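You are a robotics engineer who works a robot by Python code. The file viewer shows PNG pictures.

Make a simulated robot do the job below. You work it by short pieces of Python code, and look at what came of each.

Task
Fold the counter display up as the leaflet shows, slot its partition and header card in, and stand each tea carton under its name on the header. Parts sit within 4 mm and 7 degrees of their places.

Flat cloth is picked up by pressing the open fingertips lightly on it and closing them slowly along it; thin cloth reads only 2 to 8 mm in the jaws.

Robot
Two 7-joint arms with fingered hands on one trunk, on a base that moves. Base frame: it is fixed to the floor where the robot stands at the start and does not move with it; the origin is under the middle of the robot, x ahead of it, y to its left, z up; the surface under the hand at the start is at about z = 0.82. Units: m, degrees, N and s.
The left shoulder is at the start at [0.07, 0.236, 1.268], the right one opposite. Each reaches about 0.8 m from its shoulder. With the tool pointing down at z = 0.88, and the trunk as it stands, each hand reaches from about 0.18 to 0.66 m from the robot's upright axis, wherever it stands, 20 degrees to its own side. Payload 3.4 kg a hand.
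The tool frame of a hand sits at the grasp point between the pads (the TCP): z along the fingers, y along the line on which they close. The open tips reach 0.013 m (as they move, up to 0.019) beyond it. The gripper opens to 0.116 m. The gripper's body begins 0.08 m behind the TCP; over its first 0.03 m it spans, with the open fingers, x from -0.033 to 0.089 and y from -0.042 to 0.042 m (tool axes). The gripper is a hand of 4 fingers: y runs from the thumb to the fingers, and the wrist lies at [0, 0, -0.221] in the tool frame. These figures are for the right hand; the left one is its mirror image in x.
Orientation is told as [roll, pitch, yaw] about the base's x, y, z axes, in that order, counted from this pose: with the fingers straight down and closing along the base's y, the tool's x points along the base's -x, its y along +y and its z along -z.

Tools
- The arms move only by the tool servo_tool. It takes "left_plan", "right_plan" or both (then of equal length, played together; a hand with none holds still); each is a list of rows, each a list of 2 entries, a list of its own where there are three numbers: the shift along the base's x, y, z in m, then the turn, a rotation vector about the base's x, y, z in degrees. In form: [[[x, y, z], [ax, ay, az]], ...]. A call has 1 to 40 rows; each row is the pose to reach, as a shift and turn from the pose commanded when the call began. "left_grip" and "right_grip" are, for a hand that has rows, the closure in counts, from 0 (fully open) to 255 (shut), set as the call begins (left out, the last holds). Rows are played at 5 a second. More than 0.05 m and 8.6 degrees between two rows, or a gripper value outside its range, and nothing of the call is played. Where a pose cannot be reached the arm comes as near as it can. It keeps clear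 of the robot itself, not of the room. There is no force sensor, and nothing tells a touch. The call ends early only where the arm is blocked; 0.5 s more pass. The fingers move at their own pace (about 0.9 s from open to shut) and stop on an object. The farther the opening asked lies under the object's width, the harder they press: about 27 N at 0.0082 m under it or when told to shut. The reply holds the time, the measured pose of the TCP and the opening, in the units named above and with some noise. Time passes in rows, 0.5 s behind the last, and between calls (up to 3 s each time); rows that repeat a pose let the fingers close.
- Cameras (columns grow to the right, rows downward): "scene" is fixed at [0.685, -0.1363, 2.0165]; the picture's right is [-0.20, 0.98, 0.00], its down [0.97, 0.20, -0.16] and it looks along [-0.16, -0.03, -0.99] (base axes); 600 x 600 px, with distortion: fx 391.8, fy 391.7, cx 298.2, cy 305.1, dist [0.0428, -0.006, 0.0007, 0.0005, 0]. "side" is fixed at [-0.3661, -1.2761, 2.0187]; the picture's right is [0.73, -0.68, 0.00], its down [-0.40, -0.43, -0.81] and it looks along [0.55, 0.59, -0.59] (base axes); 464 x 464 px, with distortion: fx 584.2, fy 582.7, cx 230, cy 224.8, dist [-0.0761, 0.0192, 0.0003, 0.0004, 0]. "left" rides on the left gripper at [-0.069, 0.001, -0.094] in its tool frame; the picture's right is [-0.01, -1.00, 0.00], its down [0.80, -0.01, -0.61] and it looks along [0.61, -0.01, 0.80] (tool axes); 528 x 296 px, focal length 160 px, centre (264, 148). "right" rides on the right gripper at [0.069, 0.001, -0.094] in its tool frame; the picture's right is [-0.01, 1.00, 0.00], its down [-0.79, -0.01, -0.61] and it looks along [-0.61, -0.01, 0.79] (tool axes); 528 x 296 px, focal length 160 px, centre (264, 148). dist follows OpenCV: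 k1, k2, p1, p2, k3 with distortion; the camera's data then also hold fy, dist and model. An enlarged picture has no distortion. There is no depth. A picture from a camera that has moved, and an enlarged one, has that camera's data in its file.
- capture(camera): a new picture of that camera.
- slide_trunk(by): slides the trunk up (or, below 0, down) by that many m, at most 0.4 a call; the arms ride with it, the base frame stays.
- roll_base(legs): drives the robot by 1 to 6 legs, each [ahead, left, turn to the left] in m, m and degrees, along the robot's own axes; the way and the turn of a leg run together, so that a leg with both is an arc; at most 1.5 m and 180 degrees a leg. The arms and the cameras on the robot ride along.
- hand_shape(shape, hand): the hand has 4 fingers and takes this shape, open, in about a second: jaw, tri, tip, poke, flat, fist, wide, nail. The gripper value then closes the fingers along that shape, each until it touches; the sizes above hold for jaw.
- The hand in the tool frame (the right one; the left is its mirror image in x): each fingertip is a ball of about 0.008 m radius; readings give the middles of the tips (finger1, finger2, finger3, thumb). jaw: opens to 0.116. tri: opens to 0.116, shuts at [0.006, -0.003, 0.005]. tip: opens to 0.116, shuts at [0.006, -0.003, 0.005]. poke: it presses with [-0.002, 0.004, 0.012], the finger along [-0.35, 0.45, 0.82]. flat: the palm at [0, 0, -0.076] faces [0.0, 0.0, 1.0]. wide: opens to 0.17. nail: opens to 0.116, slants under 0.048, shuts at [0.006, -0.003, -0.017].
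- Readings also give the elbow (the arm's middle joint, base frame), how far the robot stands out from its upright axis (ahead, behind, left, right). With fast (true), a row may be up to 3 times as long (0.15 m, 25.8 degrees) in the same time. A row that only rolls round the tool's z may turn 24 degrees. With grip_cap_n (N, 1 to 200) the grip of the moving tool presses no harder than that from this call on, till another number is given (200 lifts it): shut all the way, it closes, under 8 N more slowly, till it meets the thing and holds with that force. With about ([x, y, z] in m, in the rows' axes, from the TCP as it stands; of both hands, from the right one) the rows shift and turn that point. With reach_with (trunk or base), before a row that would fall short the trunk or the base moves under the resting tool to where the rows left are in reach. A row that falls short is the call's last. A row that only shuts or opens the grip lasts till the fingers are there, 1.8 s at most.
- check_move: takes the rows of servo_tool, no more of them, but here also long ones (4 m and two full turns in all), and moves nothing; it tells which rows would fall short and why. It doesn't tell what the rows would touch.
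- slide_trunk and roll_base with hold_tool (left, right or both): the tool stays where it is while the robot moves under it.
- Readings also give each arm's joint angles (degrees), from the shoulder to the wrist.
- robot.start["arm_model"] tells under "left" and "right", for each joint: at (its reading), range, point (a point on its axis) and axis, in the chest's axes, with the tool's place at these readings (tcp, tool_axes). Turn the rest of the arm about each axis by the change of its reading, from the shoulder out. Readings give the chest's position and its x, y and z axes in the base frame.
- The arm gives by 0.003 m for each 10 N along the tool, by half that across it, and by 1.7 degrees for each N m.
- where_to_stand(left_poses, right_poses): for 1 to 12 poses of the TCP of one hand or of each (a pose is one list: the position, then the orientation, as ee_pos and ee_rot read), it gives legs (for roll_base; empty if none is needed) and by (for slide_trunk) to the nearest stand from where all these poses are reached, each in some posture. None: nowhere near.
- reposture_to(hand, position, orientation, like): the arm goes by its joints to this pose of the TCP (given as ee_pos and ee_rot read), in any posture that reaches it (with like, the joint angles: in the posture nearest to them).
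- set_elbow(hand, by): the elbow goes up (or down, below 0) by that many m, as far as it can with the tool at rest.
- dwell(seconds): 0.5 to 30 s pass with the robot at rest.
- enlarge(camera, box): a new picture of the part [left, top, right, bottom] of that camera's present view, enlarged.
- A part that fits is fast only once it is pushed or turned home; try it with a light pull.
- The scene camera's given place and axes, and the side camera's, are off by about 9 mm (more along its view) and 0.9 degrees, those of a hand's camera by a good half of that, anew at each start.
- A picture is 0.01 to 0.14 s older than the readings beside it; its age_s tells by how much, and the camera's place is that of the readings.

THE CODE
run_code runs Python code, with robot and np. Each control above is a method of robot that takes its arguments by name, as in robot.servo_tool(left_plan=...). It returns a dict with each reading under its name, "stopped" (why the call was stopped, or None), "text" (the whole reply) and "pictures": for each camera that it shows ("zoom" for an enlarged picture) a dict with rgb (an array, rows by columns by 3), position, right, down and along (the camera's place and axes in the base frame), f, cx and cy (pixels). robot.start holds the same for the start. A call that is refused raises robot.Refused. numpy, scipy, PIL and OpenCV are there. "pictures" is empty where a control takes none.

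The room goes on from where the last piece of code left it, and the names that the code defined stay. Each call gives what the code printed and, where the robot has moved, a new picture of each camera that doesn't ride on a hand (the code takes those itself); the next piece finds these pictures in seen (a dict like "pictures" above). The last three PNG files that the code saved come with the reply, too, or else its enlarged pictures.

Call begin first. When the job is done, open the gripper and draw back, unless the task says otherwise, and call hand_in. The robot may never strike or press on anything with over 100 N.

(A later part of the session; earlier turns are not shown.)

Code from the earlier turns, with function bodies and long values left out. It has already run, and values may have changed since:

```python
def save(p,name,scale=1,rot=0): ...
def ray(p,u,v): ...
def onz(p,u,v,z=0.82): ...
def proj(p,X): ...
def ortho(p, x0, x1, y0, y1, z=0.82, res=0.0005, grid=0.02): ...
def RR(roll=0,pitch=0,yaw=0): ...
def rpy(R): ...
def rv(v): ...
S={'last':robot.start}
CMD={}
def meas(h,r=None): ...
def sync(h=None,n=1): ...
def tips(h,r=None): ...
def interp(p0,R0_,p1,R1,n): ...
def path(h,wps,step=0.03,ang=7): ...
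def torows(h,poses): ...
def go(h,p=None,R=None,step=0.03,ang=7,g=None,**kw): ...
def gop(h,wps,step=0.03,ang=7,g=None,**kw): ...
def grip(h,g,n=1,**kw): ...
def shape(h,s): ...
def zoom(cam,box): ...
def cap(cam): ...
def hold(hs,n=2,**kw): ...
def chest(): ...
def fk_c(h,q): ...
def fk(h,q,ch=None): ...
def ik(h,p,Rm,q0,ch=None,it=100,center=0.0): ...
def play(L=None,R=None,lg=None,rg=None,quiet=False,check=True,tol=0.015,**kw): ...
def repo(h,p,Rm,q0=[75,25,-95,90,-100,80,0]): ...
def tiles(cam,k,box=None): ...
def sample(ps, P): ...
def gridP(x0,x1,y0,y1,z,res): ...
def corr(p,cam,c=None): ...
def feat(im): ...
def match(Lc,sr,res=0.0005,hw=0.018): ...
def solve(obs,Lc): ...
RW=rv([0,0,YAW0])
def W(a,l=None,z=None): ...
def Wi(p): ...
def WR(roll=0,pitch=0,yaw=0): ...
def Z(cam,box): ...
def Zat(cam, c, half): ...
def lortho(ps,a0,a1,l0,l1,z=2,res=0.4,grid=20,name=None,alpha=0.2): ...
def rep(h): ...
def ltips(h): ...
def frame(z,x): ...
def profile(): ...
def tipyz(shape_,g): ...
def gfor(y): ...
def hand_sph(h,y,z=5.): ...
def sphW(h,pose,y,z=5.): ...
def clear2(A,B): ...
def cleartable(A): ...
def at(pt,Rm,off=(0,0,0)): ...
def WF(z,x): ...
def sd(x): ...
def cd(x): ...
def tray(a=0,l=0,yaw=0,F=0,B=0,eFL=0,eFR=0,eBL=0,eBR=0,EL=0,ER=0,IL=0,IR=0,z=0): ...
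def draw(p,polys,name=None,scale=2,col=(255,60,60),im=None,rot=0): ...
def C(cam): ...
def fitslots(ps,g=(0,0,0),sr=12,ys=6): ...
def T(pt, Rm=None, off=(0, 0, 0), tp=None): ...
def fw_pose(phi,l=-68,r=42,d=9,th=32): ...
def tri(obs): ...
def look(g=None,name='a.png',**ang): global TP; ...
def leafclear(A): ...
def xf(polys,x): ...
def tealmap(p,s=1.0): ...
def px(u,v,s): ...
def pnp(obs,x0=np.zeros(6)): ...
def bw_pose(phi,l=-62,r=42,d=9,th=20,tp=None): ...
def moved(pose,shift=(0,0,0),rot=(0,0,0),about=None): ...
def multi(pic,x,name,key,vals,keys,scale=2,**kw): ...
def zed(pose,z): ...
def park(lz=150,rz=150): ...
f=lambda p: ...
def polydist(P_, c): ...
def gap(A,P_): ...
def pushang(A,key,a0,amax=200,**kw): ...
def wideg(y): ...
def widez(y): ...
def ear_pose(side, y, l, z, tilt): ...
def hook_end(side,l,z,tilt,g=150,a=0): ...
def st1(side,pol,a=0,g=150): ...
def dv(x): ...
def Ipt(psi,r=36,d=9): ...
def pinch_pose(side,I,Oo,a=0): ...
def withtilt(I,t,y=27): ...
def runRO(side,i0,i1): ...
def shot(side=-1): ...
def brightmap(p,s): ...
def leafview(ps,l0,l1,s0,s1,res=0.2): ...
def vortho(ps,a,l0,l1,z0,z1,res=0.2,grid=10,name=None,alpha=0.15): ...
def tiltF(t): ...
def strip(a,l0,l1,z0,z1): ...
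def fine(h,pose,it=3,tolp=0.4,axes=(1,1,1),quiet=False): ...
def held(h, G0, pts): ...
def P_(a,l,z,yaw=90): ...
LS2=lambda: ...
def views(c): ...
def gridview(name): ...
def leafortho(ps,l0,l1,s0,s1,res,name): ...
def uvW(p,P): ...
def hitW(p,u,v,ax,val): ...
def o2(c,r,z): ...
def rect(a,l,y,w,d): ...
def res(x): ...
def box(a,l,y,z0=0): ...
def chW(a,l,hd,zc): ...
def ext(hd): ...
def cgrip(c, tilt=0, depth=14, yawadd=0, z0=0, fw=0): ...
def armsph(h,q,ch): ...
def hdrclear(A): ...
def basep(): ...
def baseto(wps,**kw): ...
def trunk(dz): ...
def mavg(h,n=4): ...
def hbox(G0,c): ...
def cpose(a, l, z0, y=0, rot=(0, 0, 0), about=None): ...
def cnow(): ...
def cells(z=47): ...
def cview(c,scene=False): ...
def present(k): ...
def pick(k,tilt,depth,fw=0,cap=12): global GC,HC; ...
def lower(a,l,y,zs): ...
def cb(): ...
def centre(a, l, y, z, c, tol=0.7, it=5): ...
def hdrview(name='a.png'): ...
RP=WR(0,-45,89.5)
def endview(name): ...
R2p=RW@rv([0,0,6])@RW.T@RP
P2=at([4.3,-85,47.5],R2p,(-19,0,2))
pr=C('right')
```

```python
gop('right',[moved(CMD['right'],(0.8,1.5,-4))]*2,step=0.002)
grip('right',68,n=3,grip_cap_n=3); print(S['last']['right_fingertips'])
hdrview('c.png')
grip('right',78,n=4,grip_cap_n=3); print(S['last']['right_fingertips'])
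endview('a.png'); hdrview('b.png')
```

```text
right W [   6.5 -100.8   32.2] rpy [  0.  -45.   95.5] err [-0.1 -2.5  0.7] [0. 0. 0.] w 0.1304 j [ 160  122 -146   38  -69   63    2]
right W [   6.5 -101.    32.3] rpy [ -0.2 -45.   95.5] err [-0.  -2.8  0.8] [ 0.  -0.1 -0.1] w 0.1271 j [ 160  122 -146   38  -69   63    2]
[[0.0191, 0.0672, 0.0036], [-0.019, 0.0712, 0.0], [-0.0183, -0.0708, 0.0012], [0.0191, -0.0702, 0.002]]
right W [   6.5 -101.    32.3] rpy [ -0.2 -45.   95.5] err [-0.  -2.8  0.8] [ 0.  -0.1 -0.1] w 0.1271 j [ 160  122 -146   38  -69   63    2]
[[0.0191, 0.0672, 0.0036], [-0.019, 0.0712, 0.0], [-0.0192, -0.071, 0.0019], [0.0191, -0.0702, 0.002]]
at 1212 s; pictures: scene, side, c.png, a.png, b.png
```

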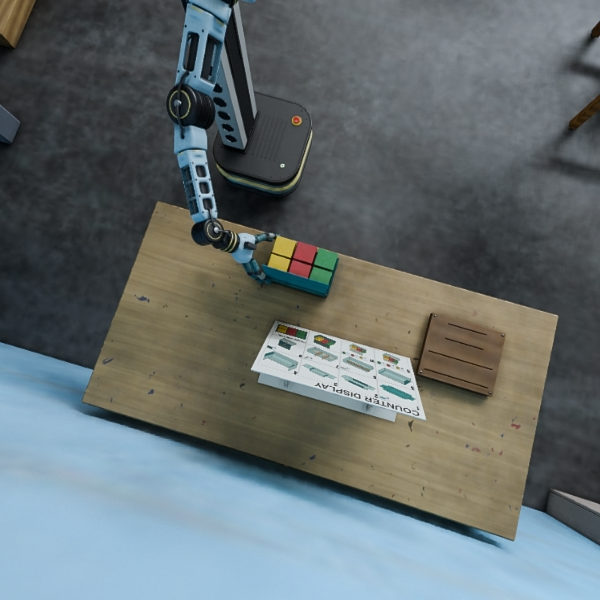

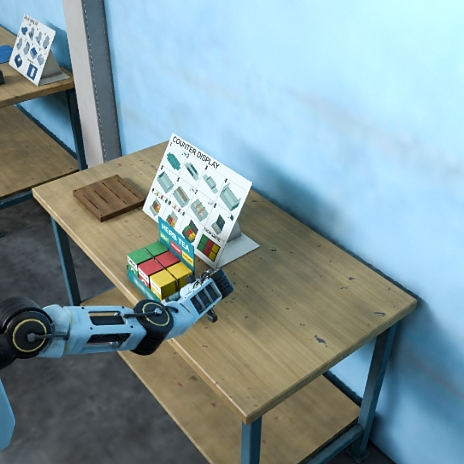

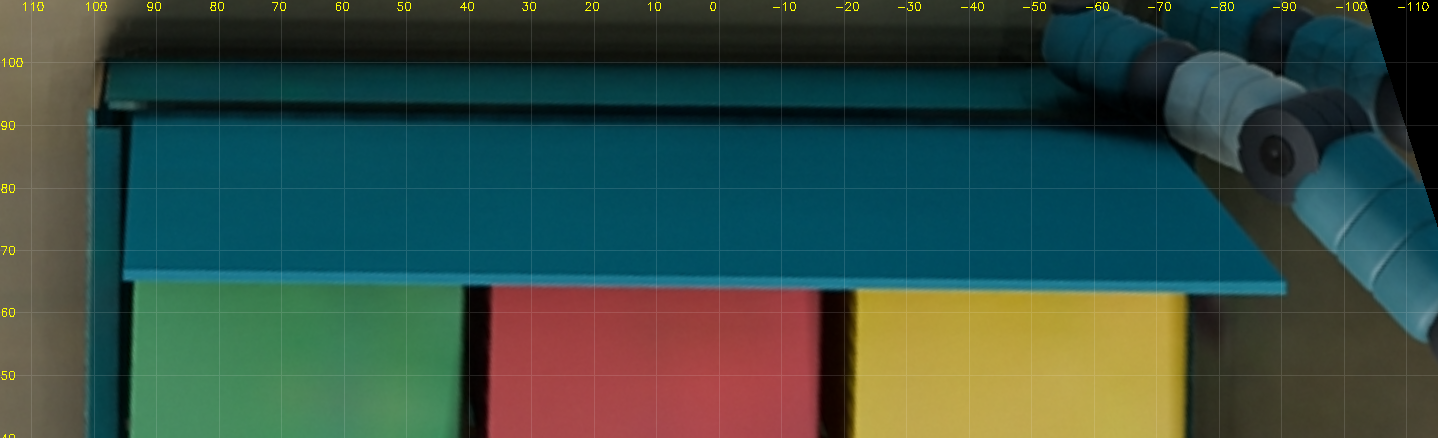

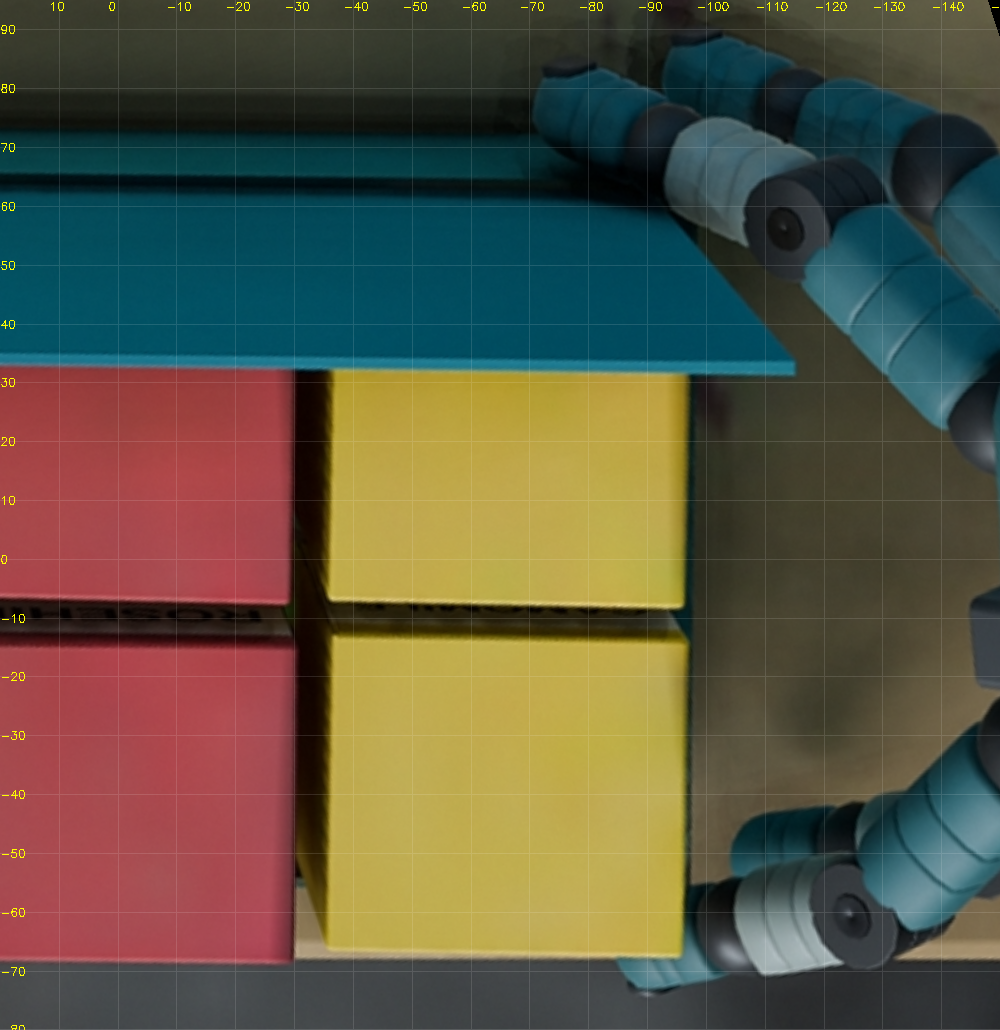

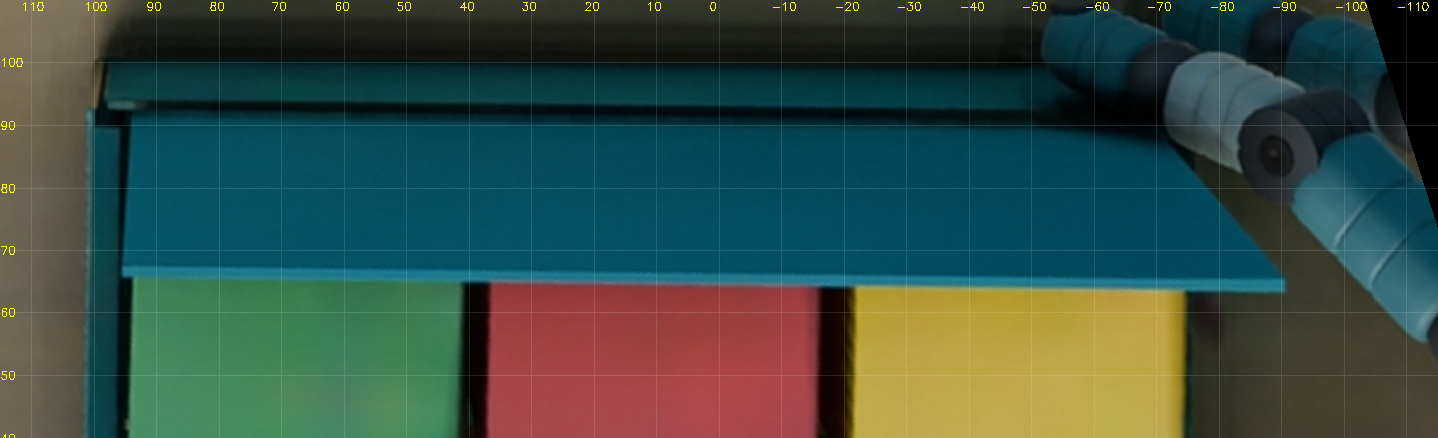

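```python
grip('right',36,n=3,grip_cap_n=3)
gop('right',[moved(CMD['right'],(0,-45,12))],step=0.008)
gop('right',[moved(CMD['right'],(-40,-20,50))],step=0.015)
baseto([(-640,-440,90)])
R3p=RW@rv([0,0,15])@RW.T@RP
P3=at([3.5,-77,45],R3p,(-19,0,2)); print(Wi(P3[0]))
gop('right',[moved(P3,(14,-70,40)),moved(P3,(12,-48,4))],step=0.012,ang=4)
hdrview('b.png')
```

```text
right W [   6.5 -100.8   32.1] rpy [  0.2 -44.8  95.4] err [-0.1 -2.6  0.6] [-0.2  0.1  0. ] w 0.1472 j [ 160  122 -146   38  -69   63    2]
right W [   6.9 -143.3   44.2] rpy [  0.1 -44.8  95.4] err [ 0.4 -0.   0.7] [-0.2  0.1 -0. ] w 0.1472 j [ 146  125 -135   45  -67   64    2]
right W [ -35.9 -163.5   93.1] rpy [ -0.1 -44.9  95.4] err [-2.4 -0.2 -0.4] [-0.1 -0.1 -0.2] w 0.1472 j [ 126  136 -119   74  -70   62   16]
base [-643.8 -438.1   90.2] None []
right W [  44.1 -191.1   93.1] rpy [  0.  -44.9  95.6] err [0. 0. 0.] [0. 0. 0.] w 0.1472 j [ 126  136 -119   74  -70   62   16]
[  7.218  -91.3763  32.9792]
right W [  17.9 -140.3   37.3] rpy [  0.1 -45.  104.5] err [-1.3 -0.9  0.3] [-0.   0.1  0.1] w 0.1472 j [ 140  130 -136   63  -68   61    6]
at 1223 s; pictures: scene, side, b.png
```

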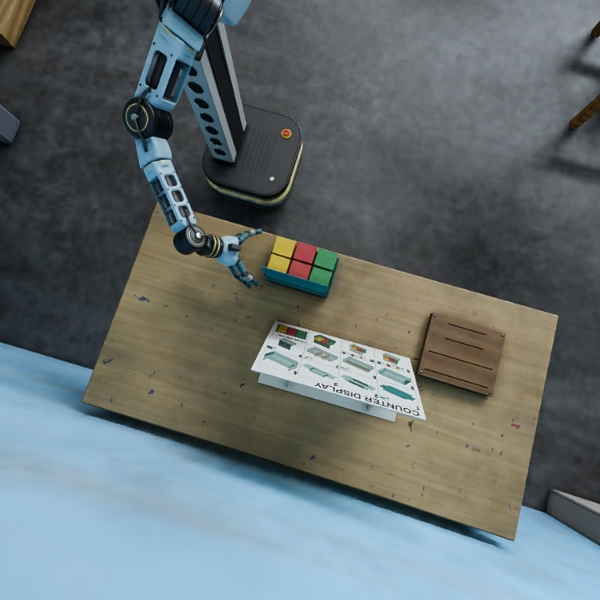

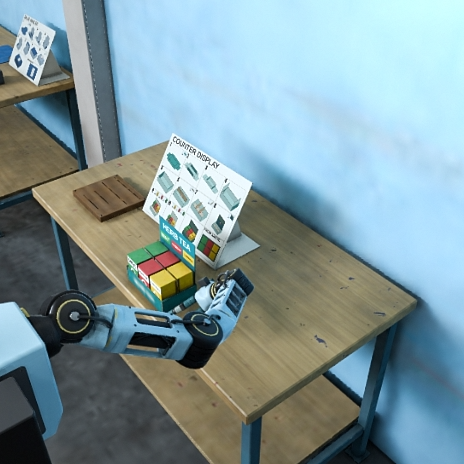

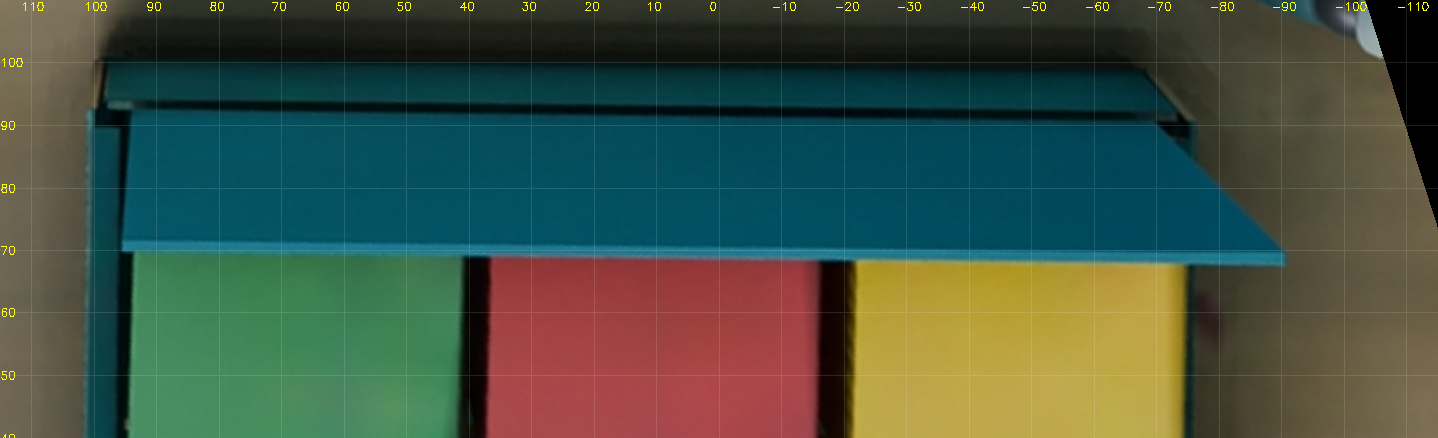

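```python
gop('right',[moved(CMD['right'],(20,-25,10))],step=0.01)
shape('right','jaw'); grip('right',gfor(50),n=3,grip_cap_n=200); print(S['last']['right_fingertips'])
def tipP(a,l=-87,z=45.5): return at([a,l,z],R3p,(-19,-50,5))
gop('right',[moved(tipP(80),(6,-35,6)),tipP(80),tipP(77)],step=0.005)
endview('a.png')
pr=C('right'); save(pr,'b.png',2,rot=180)
```

```text
right W [  37.6 -164.1   47.1] rpy [  0.1 -45.  104.5] err [-1.6  0.3  0.1] [-0.   0.1  0.1] w 0.1472 j [ 138  129 -133   58  -66   65    2]
right W [  37.6 -164.1   47. ] rpy [ -0.1 -44.8 104.4] err [-1.6  0.3  0. ] [-0.2 -0.1 -0.2] w 0.0834 j [ 138  129 -133   58  -66   65    2]
[[0.0187, 0.0498, 0.0042], [-0.0192, 0.0498, 0.0051], [-0.0186, -0.0495, 0.005], [0.0187, -0.0498, 0.0049]]
right W [  30.8 -117.    35.6] rpy [ -0.1 -44.8 104.4] err [-2.1 -1.  -0. ] [-0.2 -0.1 -0.2] w 0.0837 j [ 148  126 -142   54  -68   62    4]
at 1230 s; pictures: scene, side, a.png, b.png
```

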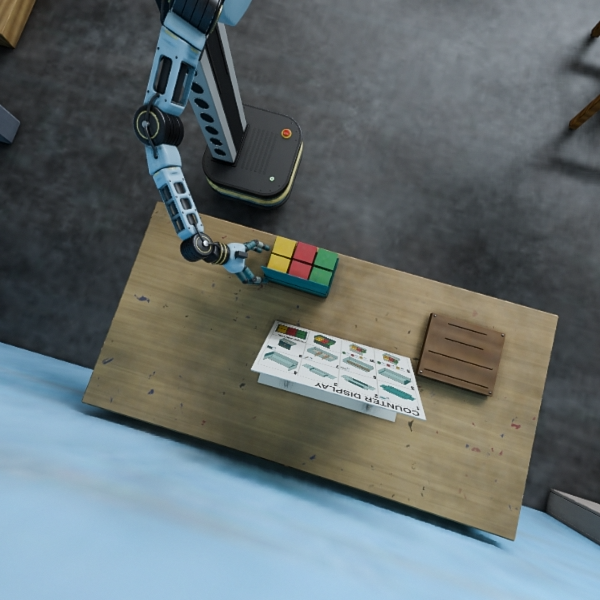

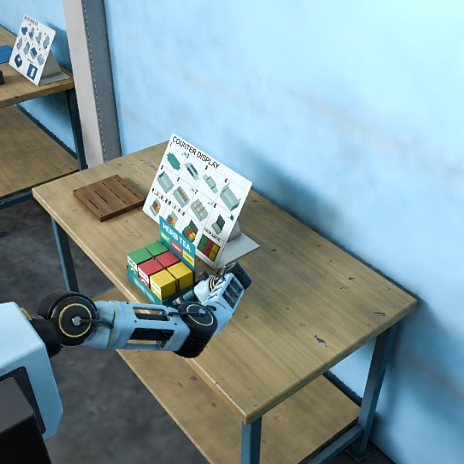

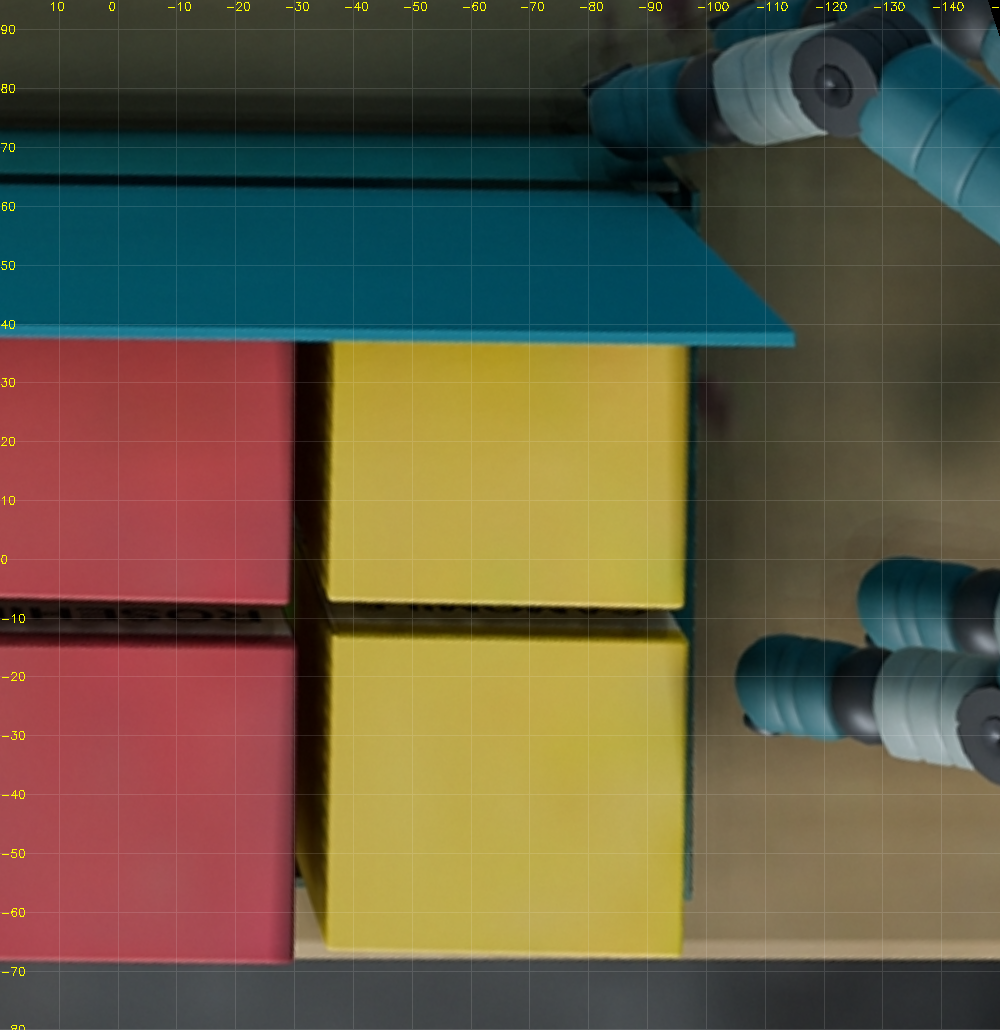

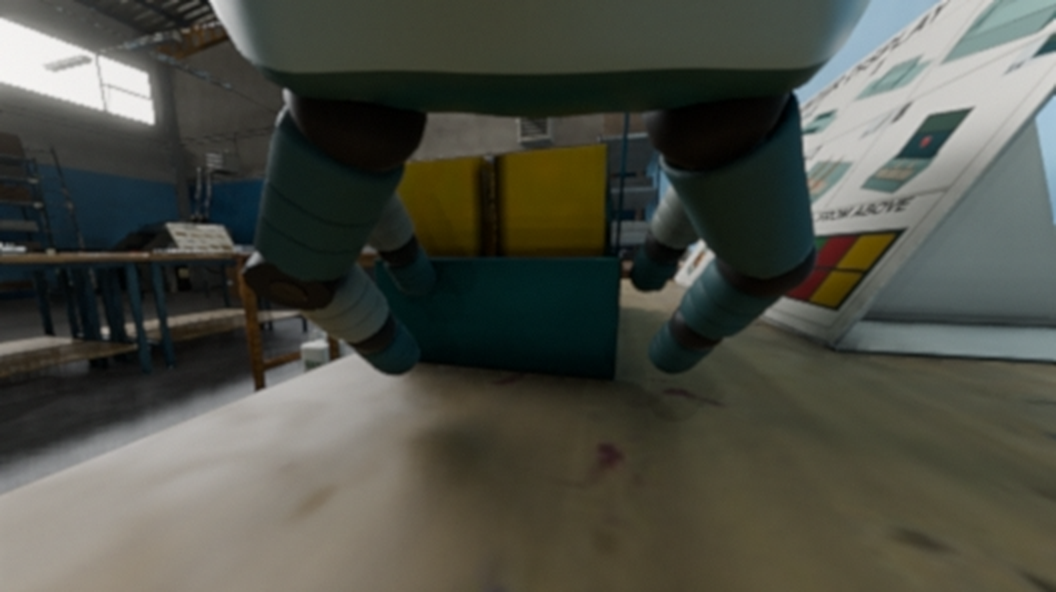

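```python
def prof(l0,l1,a0,a1,z,ps):
    im=lortho(ps,a0,a1,l0,l1,z=z,res=0.1,grid=0).astype(float).mean(1); A=np.arange(a1,a0,-0.1)[:len(im)]; return A,im
def state():
    ps=Zat('scene',[20,2,80],130); out=[]
    for l0 in [-75,60]:
        A,im=prof(l0,l0+20,50,80,192,ps); i=np.argmax(np.abs(np.gradient(im[:,0]+im[:,1]-im[:,2]))); out.append(A[i]+0.9)
    for l0 in [-80,50]:
        A,im=prof(l0,l0+25,-60,-40,100.5,ps); i=np.argmax(np.abs(np.gradient(im[:,1]-im[:,2 if l0<0 else 0]))); out.append(A[i])
    for l0 in [-60,60]:
        A,im=prof(l0,l0+20,58,70,52,ps); i=np.argmax(-np.gradient(im[:,1]+im[:,2])[:]); out.append(A[i])
    print('header top (r,l) %.1f %.1f | front cartons %.1f %.1f | back wall outer top %.1f %.1f'%tuple(out))
state()
for a in [75,74,73.2]:
    gop('right',[tipP(a)]*2,step=0.0008,quiet=True); print(a,end=' '); state()
endview('a.png')
```

```text
header top (r,l) 69.0 70.7 | front cartons -51.4 -50.5 | back wall outer top 65.6 67.0
75 header top (r,l) 69.0 70.7 | front cartons -51.3 -50.5 | back wall outer top 65.6 67.0
74 header top (r,l) 69.2 71.0 | front cartons -51.3 -50.5 | back wall outer top 65.6 67.0
73.2 header top (r,l) 69.1 70.9 | front cartons -51.4 -50.5 | back wall outer top 65.5 66.9
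at 1232 s; pictures: scene, side, a.png
```

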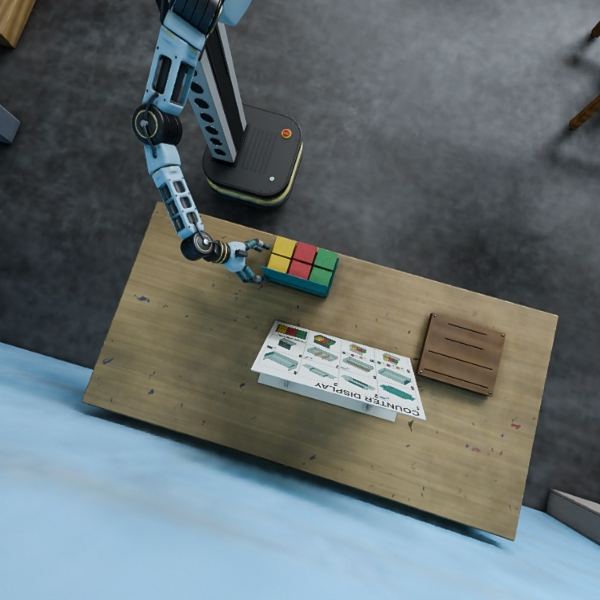

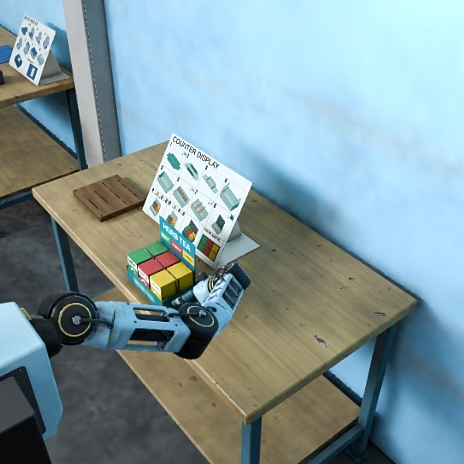

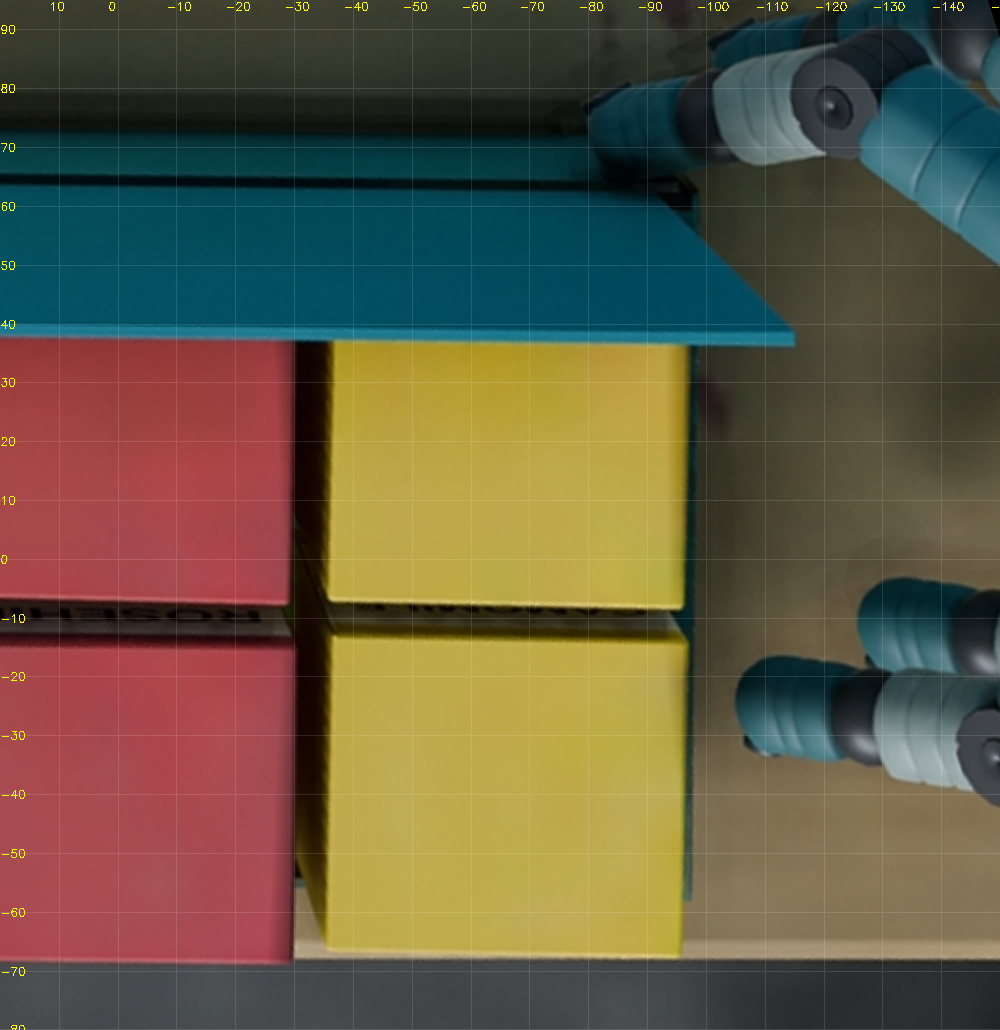

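```python
def state():
    ps=Zat('scene',[20,2,80],130); out=[]
    for l0 in [-75,60]:
        A,im=prof(l0,l0+20,50,80,192,ps); i=np.argmax(np.abs(np.gradient(im[:,0]+im[:,1]-im[:,2]))); out.append(A[i]+0.9)
    for l0 in [-80,50]:
        A,im=prof(l0,l0+25,-60,-40,100.5,ps); i=np.argmax(np.abs(np.gradient(im[:,1]-im[:,2 if l0<0 else 0]))); out.append(A[i])
    for l0 in [-60,60]:
        A,im=prof(l0,l0+20,58,70,52,ps); i=np.argmax(-np.gradient(im[:,1]+im[:,2])[:]); out.append(A[i])
    print('header top (r,l) %.1f %.1f | front cartons %.1f %.1f | back wall outer top %.1f %.1f'%tuple(out)); return out
for a in [72.5,71.8,71.1,70.4,69.7]:
    gop('right',[tipP(a)]*2,step=0.0008,quiet=True); print(a,end=' '); s=state()
    if s[2]<-52.2 or (s[0]+s[1])/2<65.8: break
endview('a.png')
```

```text
72.5 header top (r,l) 69.1 70.8 | front cartons -51.4 -50.5 | back wall outer top 65.5 66.9
71.8 header top (r,l) 69.0 70.8 | front cartons -51.6 -50.6 | back wall outer top 65.3 66.8
71.1 header top (r,l) 68.5 70.7 | front cartons -51.9 -50.8 | back wall outer top 64.9 66.7
70.4 header top (r,l) 66.5 70.0 | front cartons -54.0 -51.6 | back wall outer top 63.0 66.1
at 1235 s; pictures: scene, side, a.png
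```

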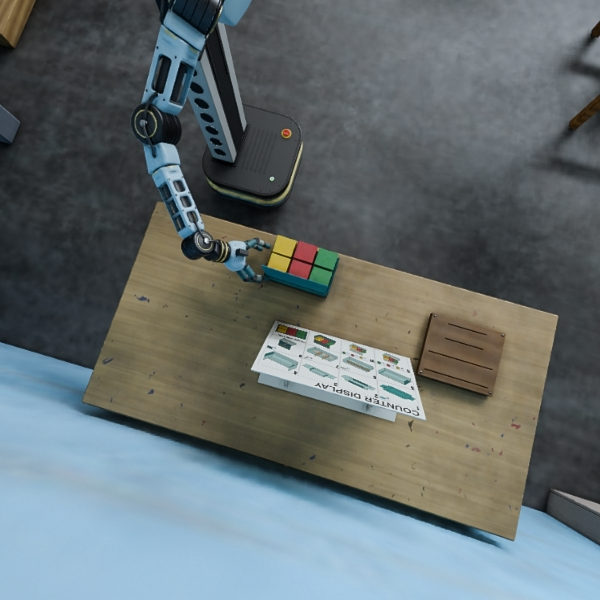

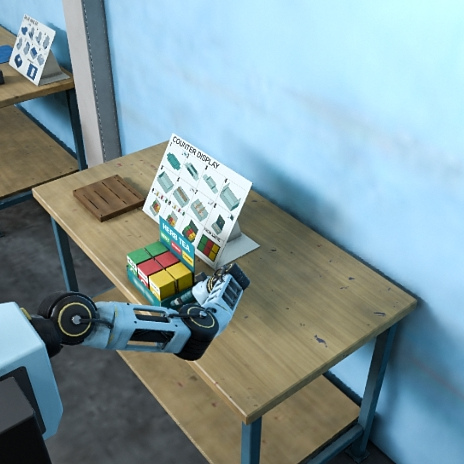

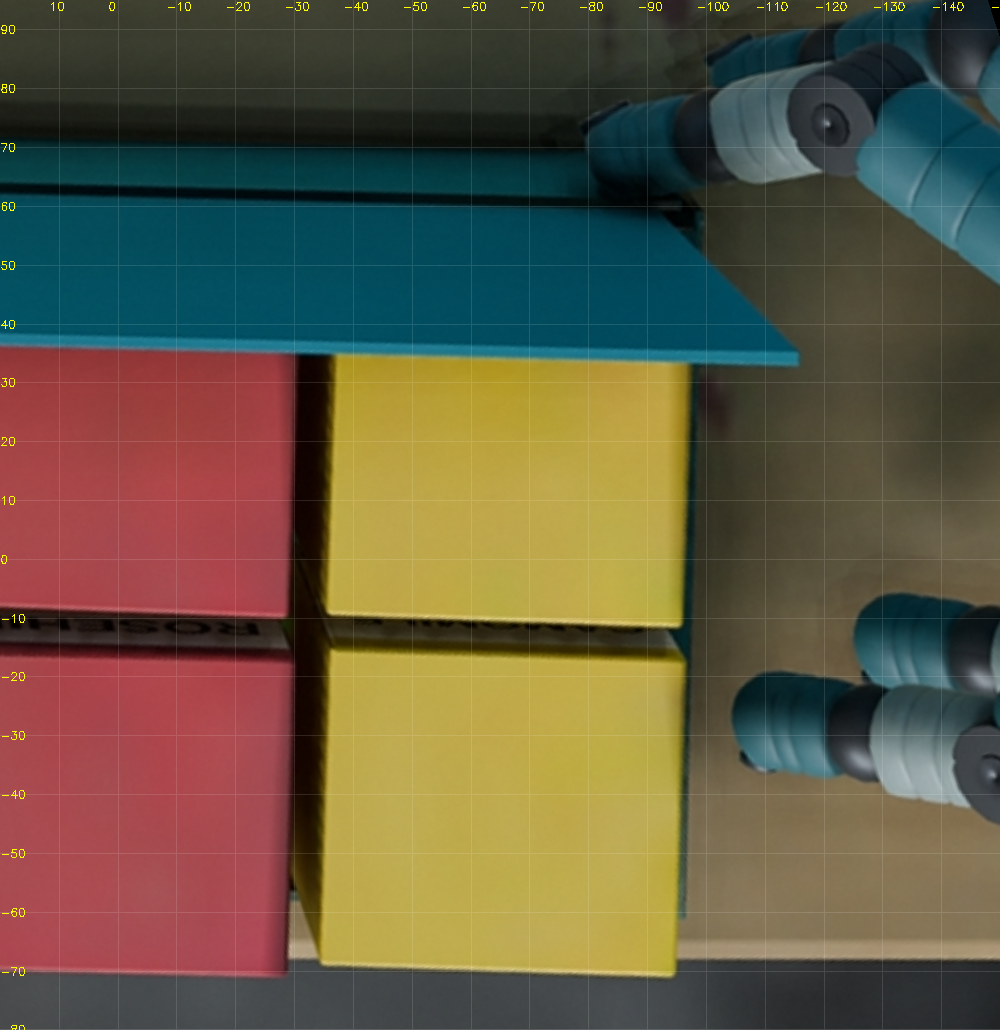

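```python
gop('right',[tipP(78)],step=0.003)
gop('right',[moved(tipP(78),(4,-45,15))],step=0.01)
gop('right',[(W([20,-220,130]),WR(0,-25,97)),(W([0,-240,230]),WR(0,0,90))],step=0.02,ang=5)
state()
baseto([(-640,-380,0),(-500,-60,0)])
rep('left')
```

```text
right W [  33.  -115.9   37.9] rpy [ -0.1 -44.9 104.5] err [-0.9  0.   2.3] [-0.1 -0.1 -0.1] w 0.084 j [ 148  125 -142   54  -68   62    4]
right W [  36.2 -160.6   50.4] rpy [ -0.2 -44.9 104.5] err [-1.6  0.3 -0.2] [-0.1 -0.2 -0.1] w 0.084 j [ 138  128 -133   59  -66   65    3]
right W [  -1.3 -239.9  230.7] rpy [-0.3 -0.2 89.9] err [-1.3  0.1  0.7] [ 0.2 -0.3 -0.1] w 0.0841 j [ 92 125 -87  98 -91  95  63]
header top (r,l) 66.4 69.9 | front cartons -53.9 -51.5 | back wall outer top 63.1 66.1
base [-503.8  -56.8    1.5] None []
right W [-294.8 -696.4  229.3] rpy [-0.1  0.   1.4] err [0. 0. 0.] [0. 0. 0.] w 0.0841 j [ 92 124 -87  97 -90  95  63]
left W [-172.2  152.   240.3] rpy [ 0.1 -0.1 90.7] err [0. 0. 0.] [0. 0. 0.] w 0.0154 j [ 93  66 -86 136 -84  94  69]
at 1248 s; pictures: scene, side, 2398_zoom.png
```

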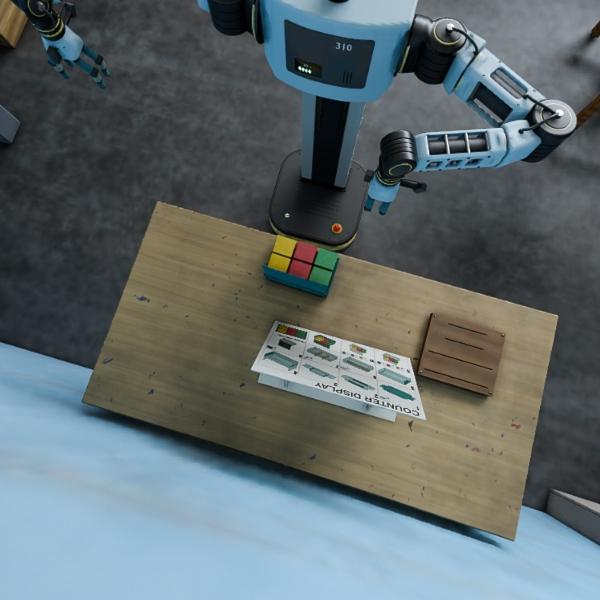

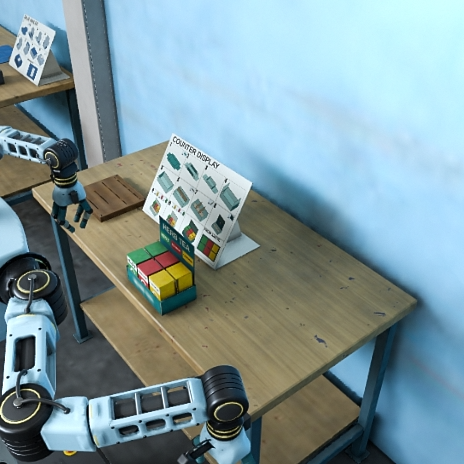

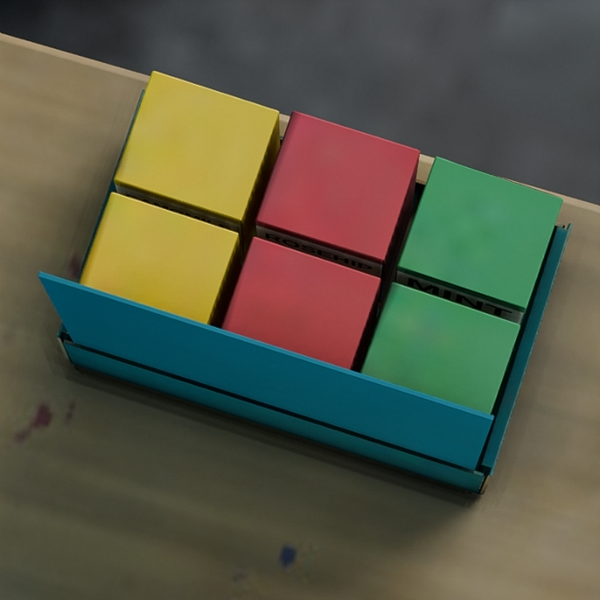

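```python
gop('right',[(W([-100,-500,210]),WR(0,0,50)),(W([10,-260,150]),WR(0,-20,95)),moved(tipP(76),(6,-60,30))],step=0.03,ang=6)
RL=RW@rv([0,0,-1.4])@RW.T@tiltF(10)
def stopP(a,l=-48,z=17): return at([a,l,z],RL,(0,-58,5))
gop('left',[moved(stopP(-85),(0,60,130)),moved(stopP(-85),(0,0,60)),stopP(-80)],step=0.02,g=gfor(58))
gop('left',[stopP(-70)],step=0.004)
print(S['last']['left_fingertips'])
p=Zat('left',[-58,-40,25],60); save(p,'b.png',2,rot=180)
p=Zat('side',[-50,-50,40],100); save(p,'c.png',2)
```

```text
right W [  38.7 -174.    69.3] rpy [  0.3 -45.2 104.4] err [0.8 2.  3.7] [0.1 0.3 0.1] w 0.0841 j [ 65  31 -83  50 -55  73  -8]
left W [-138.1  -46.5    9.3] rpy [-10.1   0.1  88.5] err [-0.2  0.1 -2.6] [-0.1 -0.1 -0.1] w 0.1008 j [  70   18 -107  104 -126   74   93]
left W [-129.1  -46.6   10.7] rpy [-10.    0.1  88.5] err [-1.1 -0.  -1.2] [-0.1  0.  -0.1] w 0.1008 j [  70   18 -107  103 -126   73   92]
[[-0.0185, 0.0576, 0.0051], [0.0184, 0.058, 0.0047], [0.0189, -0.0585, 0.0046], [-0.0189, -0.0579, 0.0046]]
at 1260 s; pictures: scene, side, b.png, c.png
```

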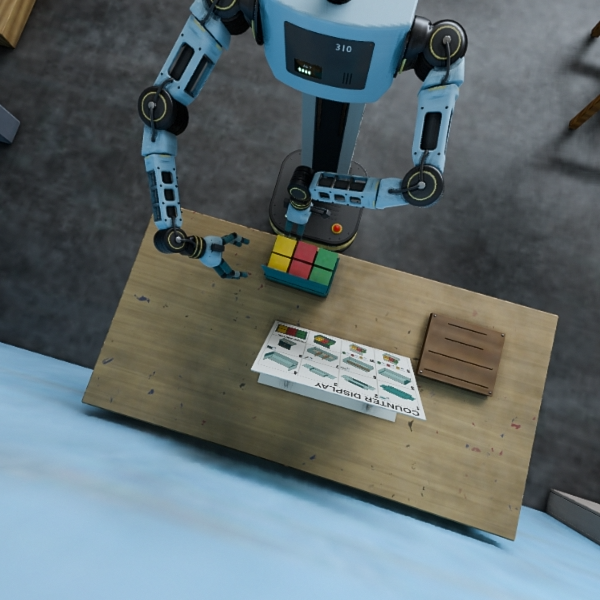

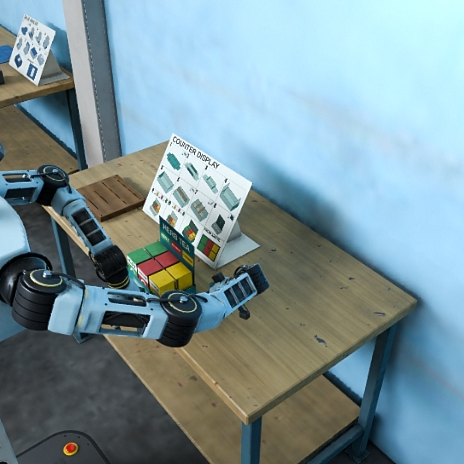

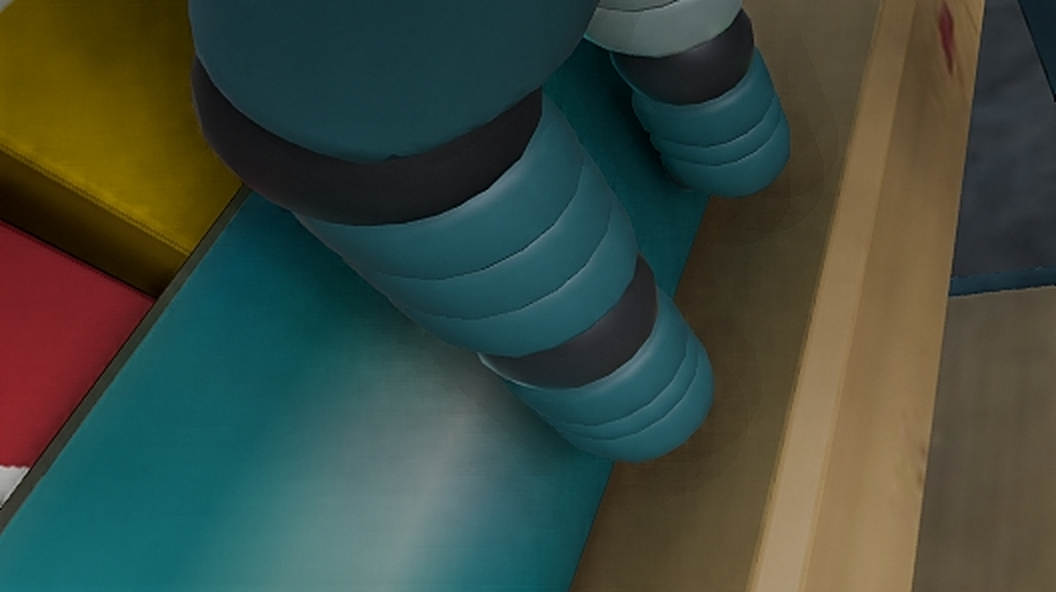

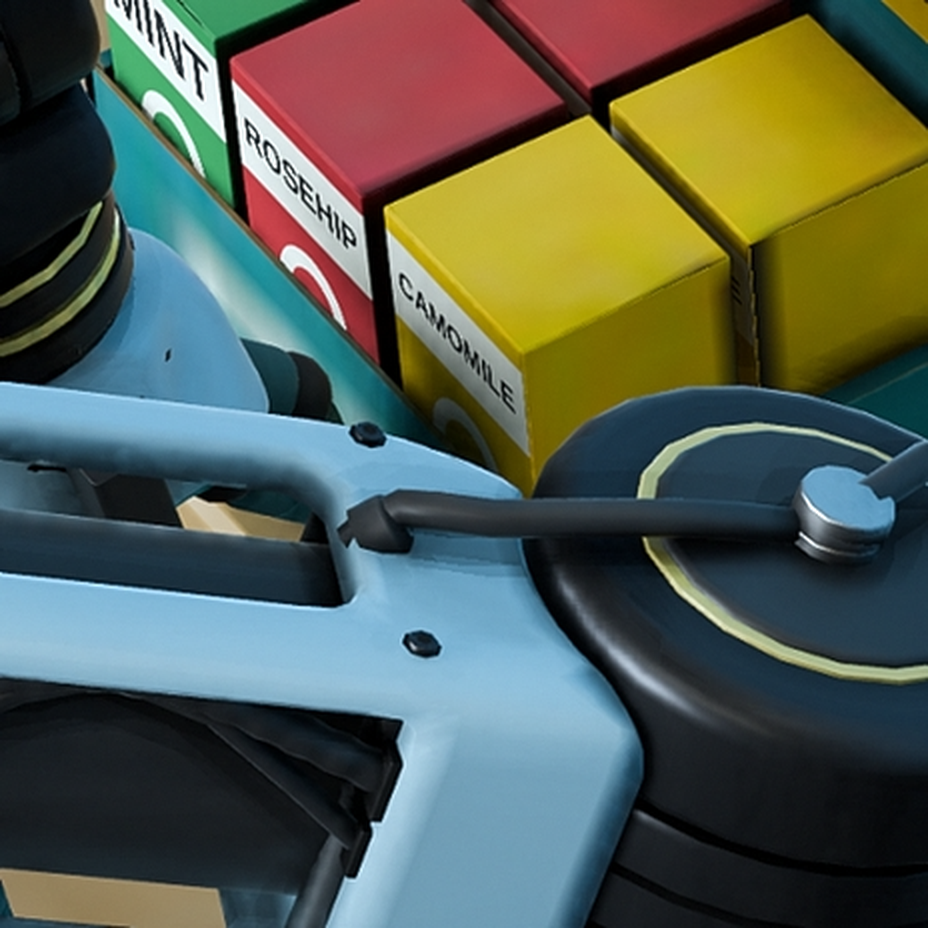

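```python
def state():
    ps=Zat('scene',[20,2,80],130); out=[]
    for l0 in [-75,60]:
        A,im=prof(l0,l0+20,50,80,192,ps); i=np.argmax(np.abs(np.gradient(im[:,0]+im[:,1]-im[:,2]))); out.append(A[i]+0.9)
    for l0 in [-75,55]:
        A,im=prof(l0,l0+20,-2,14,100.5,ps); i=np.argmax(-np.gradient(im[:,1])); out.append(A[i])
    for l0 in [-60,60]:
        A,im=prof(l0,l0+20,57,70,52,ps); i=np.argmax(-np.gradient(im[:,1]+im[:,2])[:]); out.append(A[i])
    print('header top (r,l) %.1f %.1f | back cartons front %.1f %.1f | back wall outer top %.1f %.1f'%tuple(out),'| hdr-carton %.1f'%((out[0]+out[1]-out[2]-out[3])/2)); return out
gop('left',[stopP(-70,-67)],step=0.005)
s0=state()
for a in np.arange(-68,-58,1.0):
    gop('left',[stopP(a,-67)]*2,step=0.001,quiet=True); print(a,end=' '); s=state()
    if s[2]>s0[2]+0.6: break
AL=a; rep('left')
```

```text
left W [-128.5  -66.8   10.2] rpy [-10.    0.1  88.5] err [-0.5 -1.2 -1.7] [-0.1  0.  -0.1] w 0.1008 j [  69   14 -106  100 -125   74   92]
header top (r,l) 66.4 69.7 | back cartons front 2.9 6.9 | back wall outer top 63.1 66.1 | hdr-carton 63.2
-68.0 header top (r,l) 66.4 69.7 | back cartons front 2.9 6.9 | back wall outer top 63.1 66.1 | hdr-carton 63.2
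-67.0 header top (r,l) 66.4 69.7 | back cartons front 2.9 6.9 | back wall outer top 63.1 66.1 | hdr-carton 63.2
-66.0 header top (r,l) 66.4 69.7 | back cartons front 2.9 6.9 | back wall outer top 63.1 66.1 | hdr-carton 63.2
-65.0 header top (r,l) 66.5 69.8 | back cartons front 3.0 7.0 | back wall outer top 63.2 66.2 | hdr-carton 63.2
-64.0 header top (r,l) 66.5 69.8 | back cartons front 3.0 7.0 | back wall outer top 63.2 66.2 | hdr-carton 63.2
-63.0 header top (r,l) 67.8 70.4 | back cartons front 4.3 7.6 | back wall outer top 64.4 66.7 | hdr-carton 63.2
left W [-122.4  -66.6   11.2] rpy [-10.1   0.1  88.5] err [-1.4 -1.  -0.7] [-0.1 -0.1 -0.1] w 0.0999 j [  69   14 -106   99 -124   74   91]
at 1265 s; pictures: scene, side, 2432_zoom.png, 2436_zoom.png, 2440_zoom.png
```

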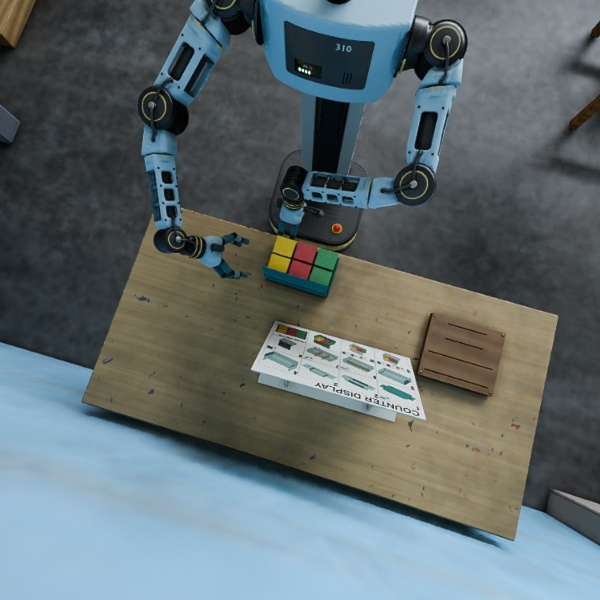

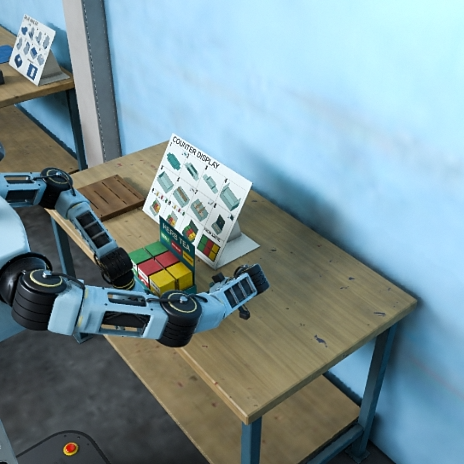

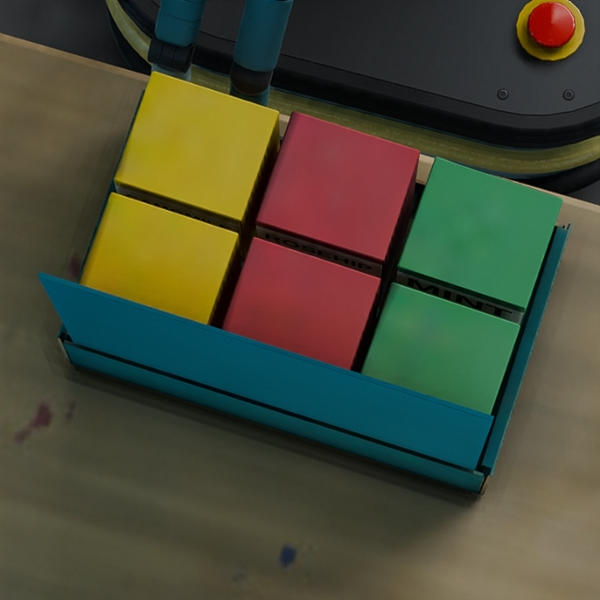

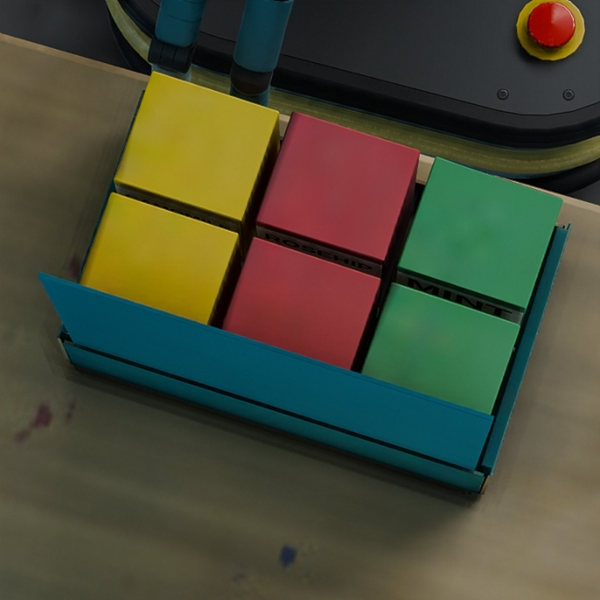

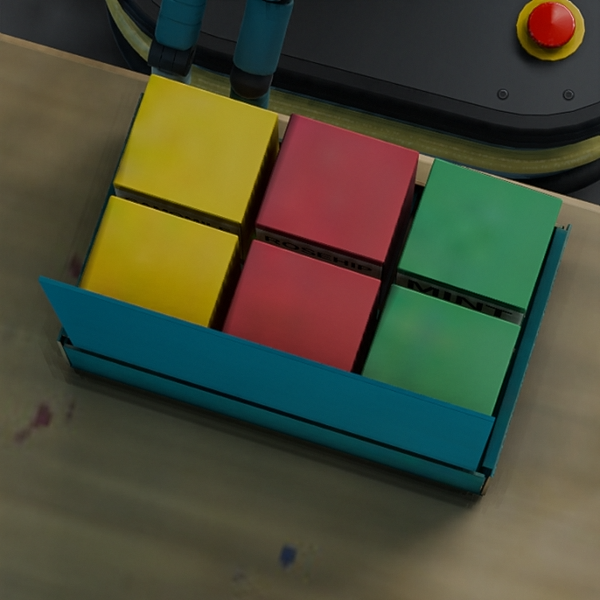

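```python
gop('right',[moved(tipP(79),(6,-35,6)),tipP(79,z=44.5),tipP(76,z=44.5)],step=0.005)
s=state()
endview('a.png')
pr=C('right'); save(pr,'b.png',2,rot=180)
```

```text
right W [  31.6 -115.1   36.4] rpy [  0.2 -45.2 104.4] err [-0.3  0.9  1.8] [0.2 0.2 0. ] w 0.0841 j [ 62  23 -84  46 -57  67  -8]
header top (r,l) 68.9 70.9 | back cartons front 5.4 8.1 | back wall outer top 65.5 67.2 | hdr-carton 63.2
at 1269 s; pictures: scene, side, a.png, b.png
```

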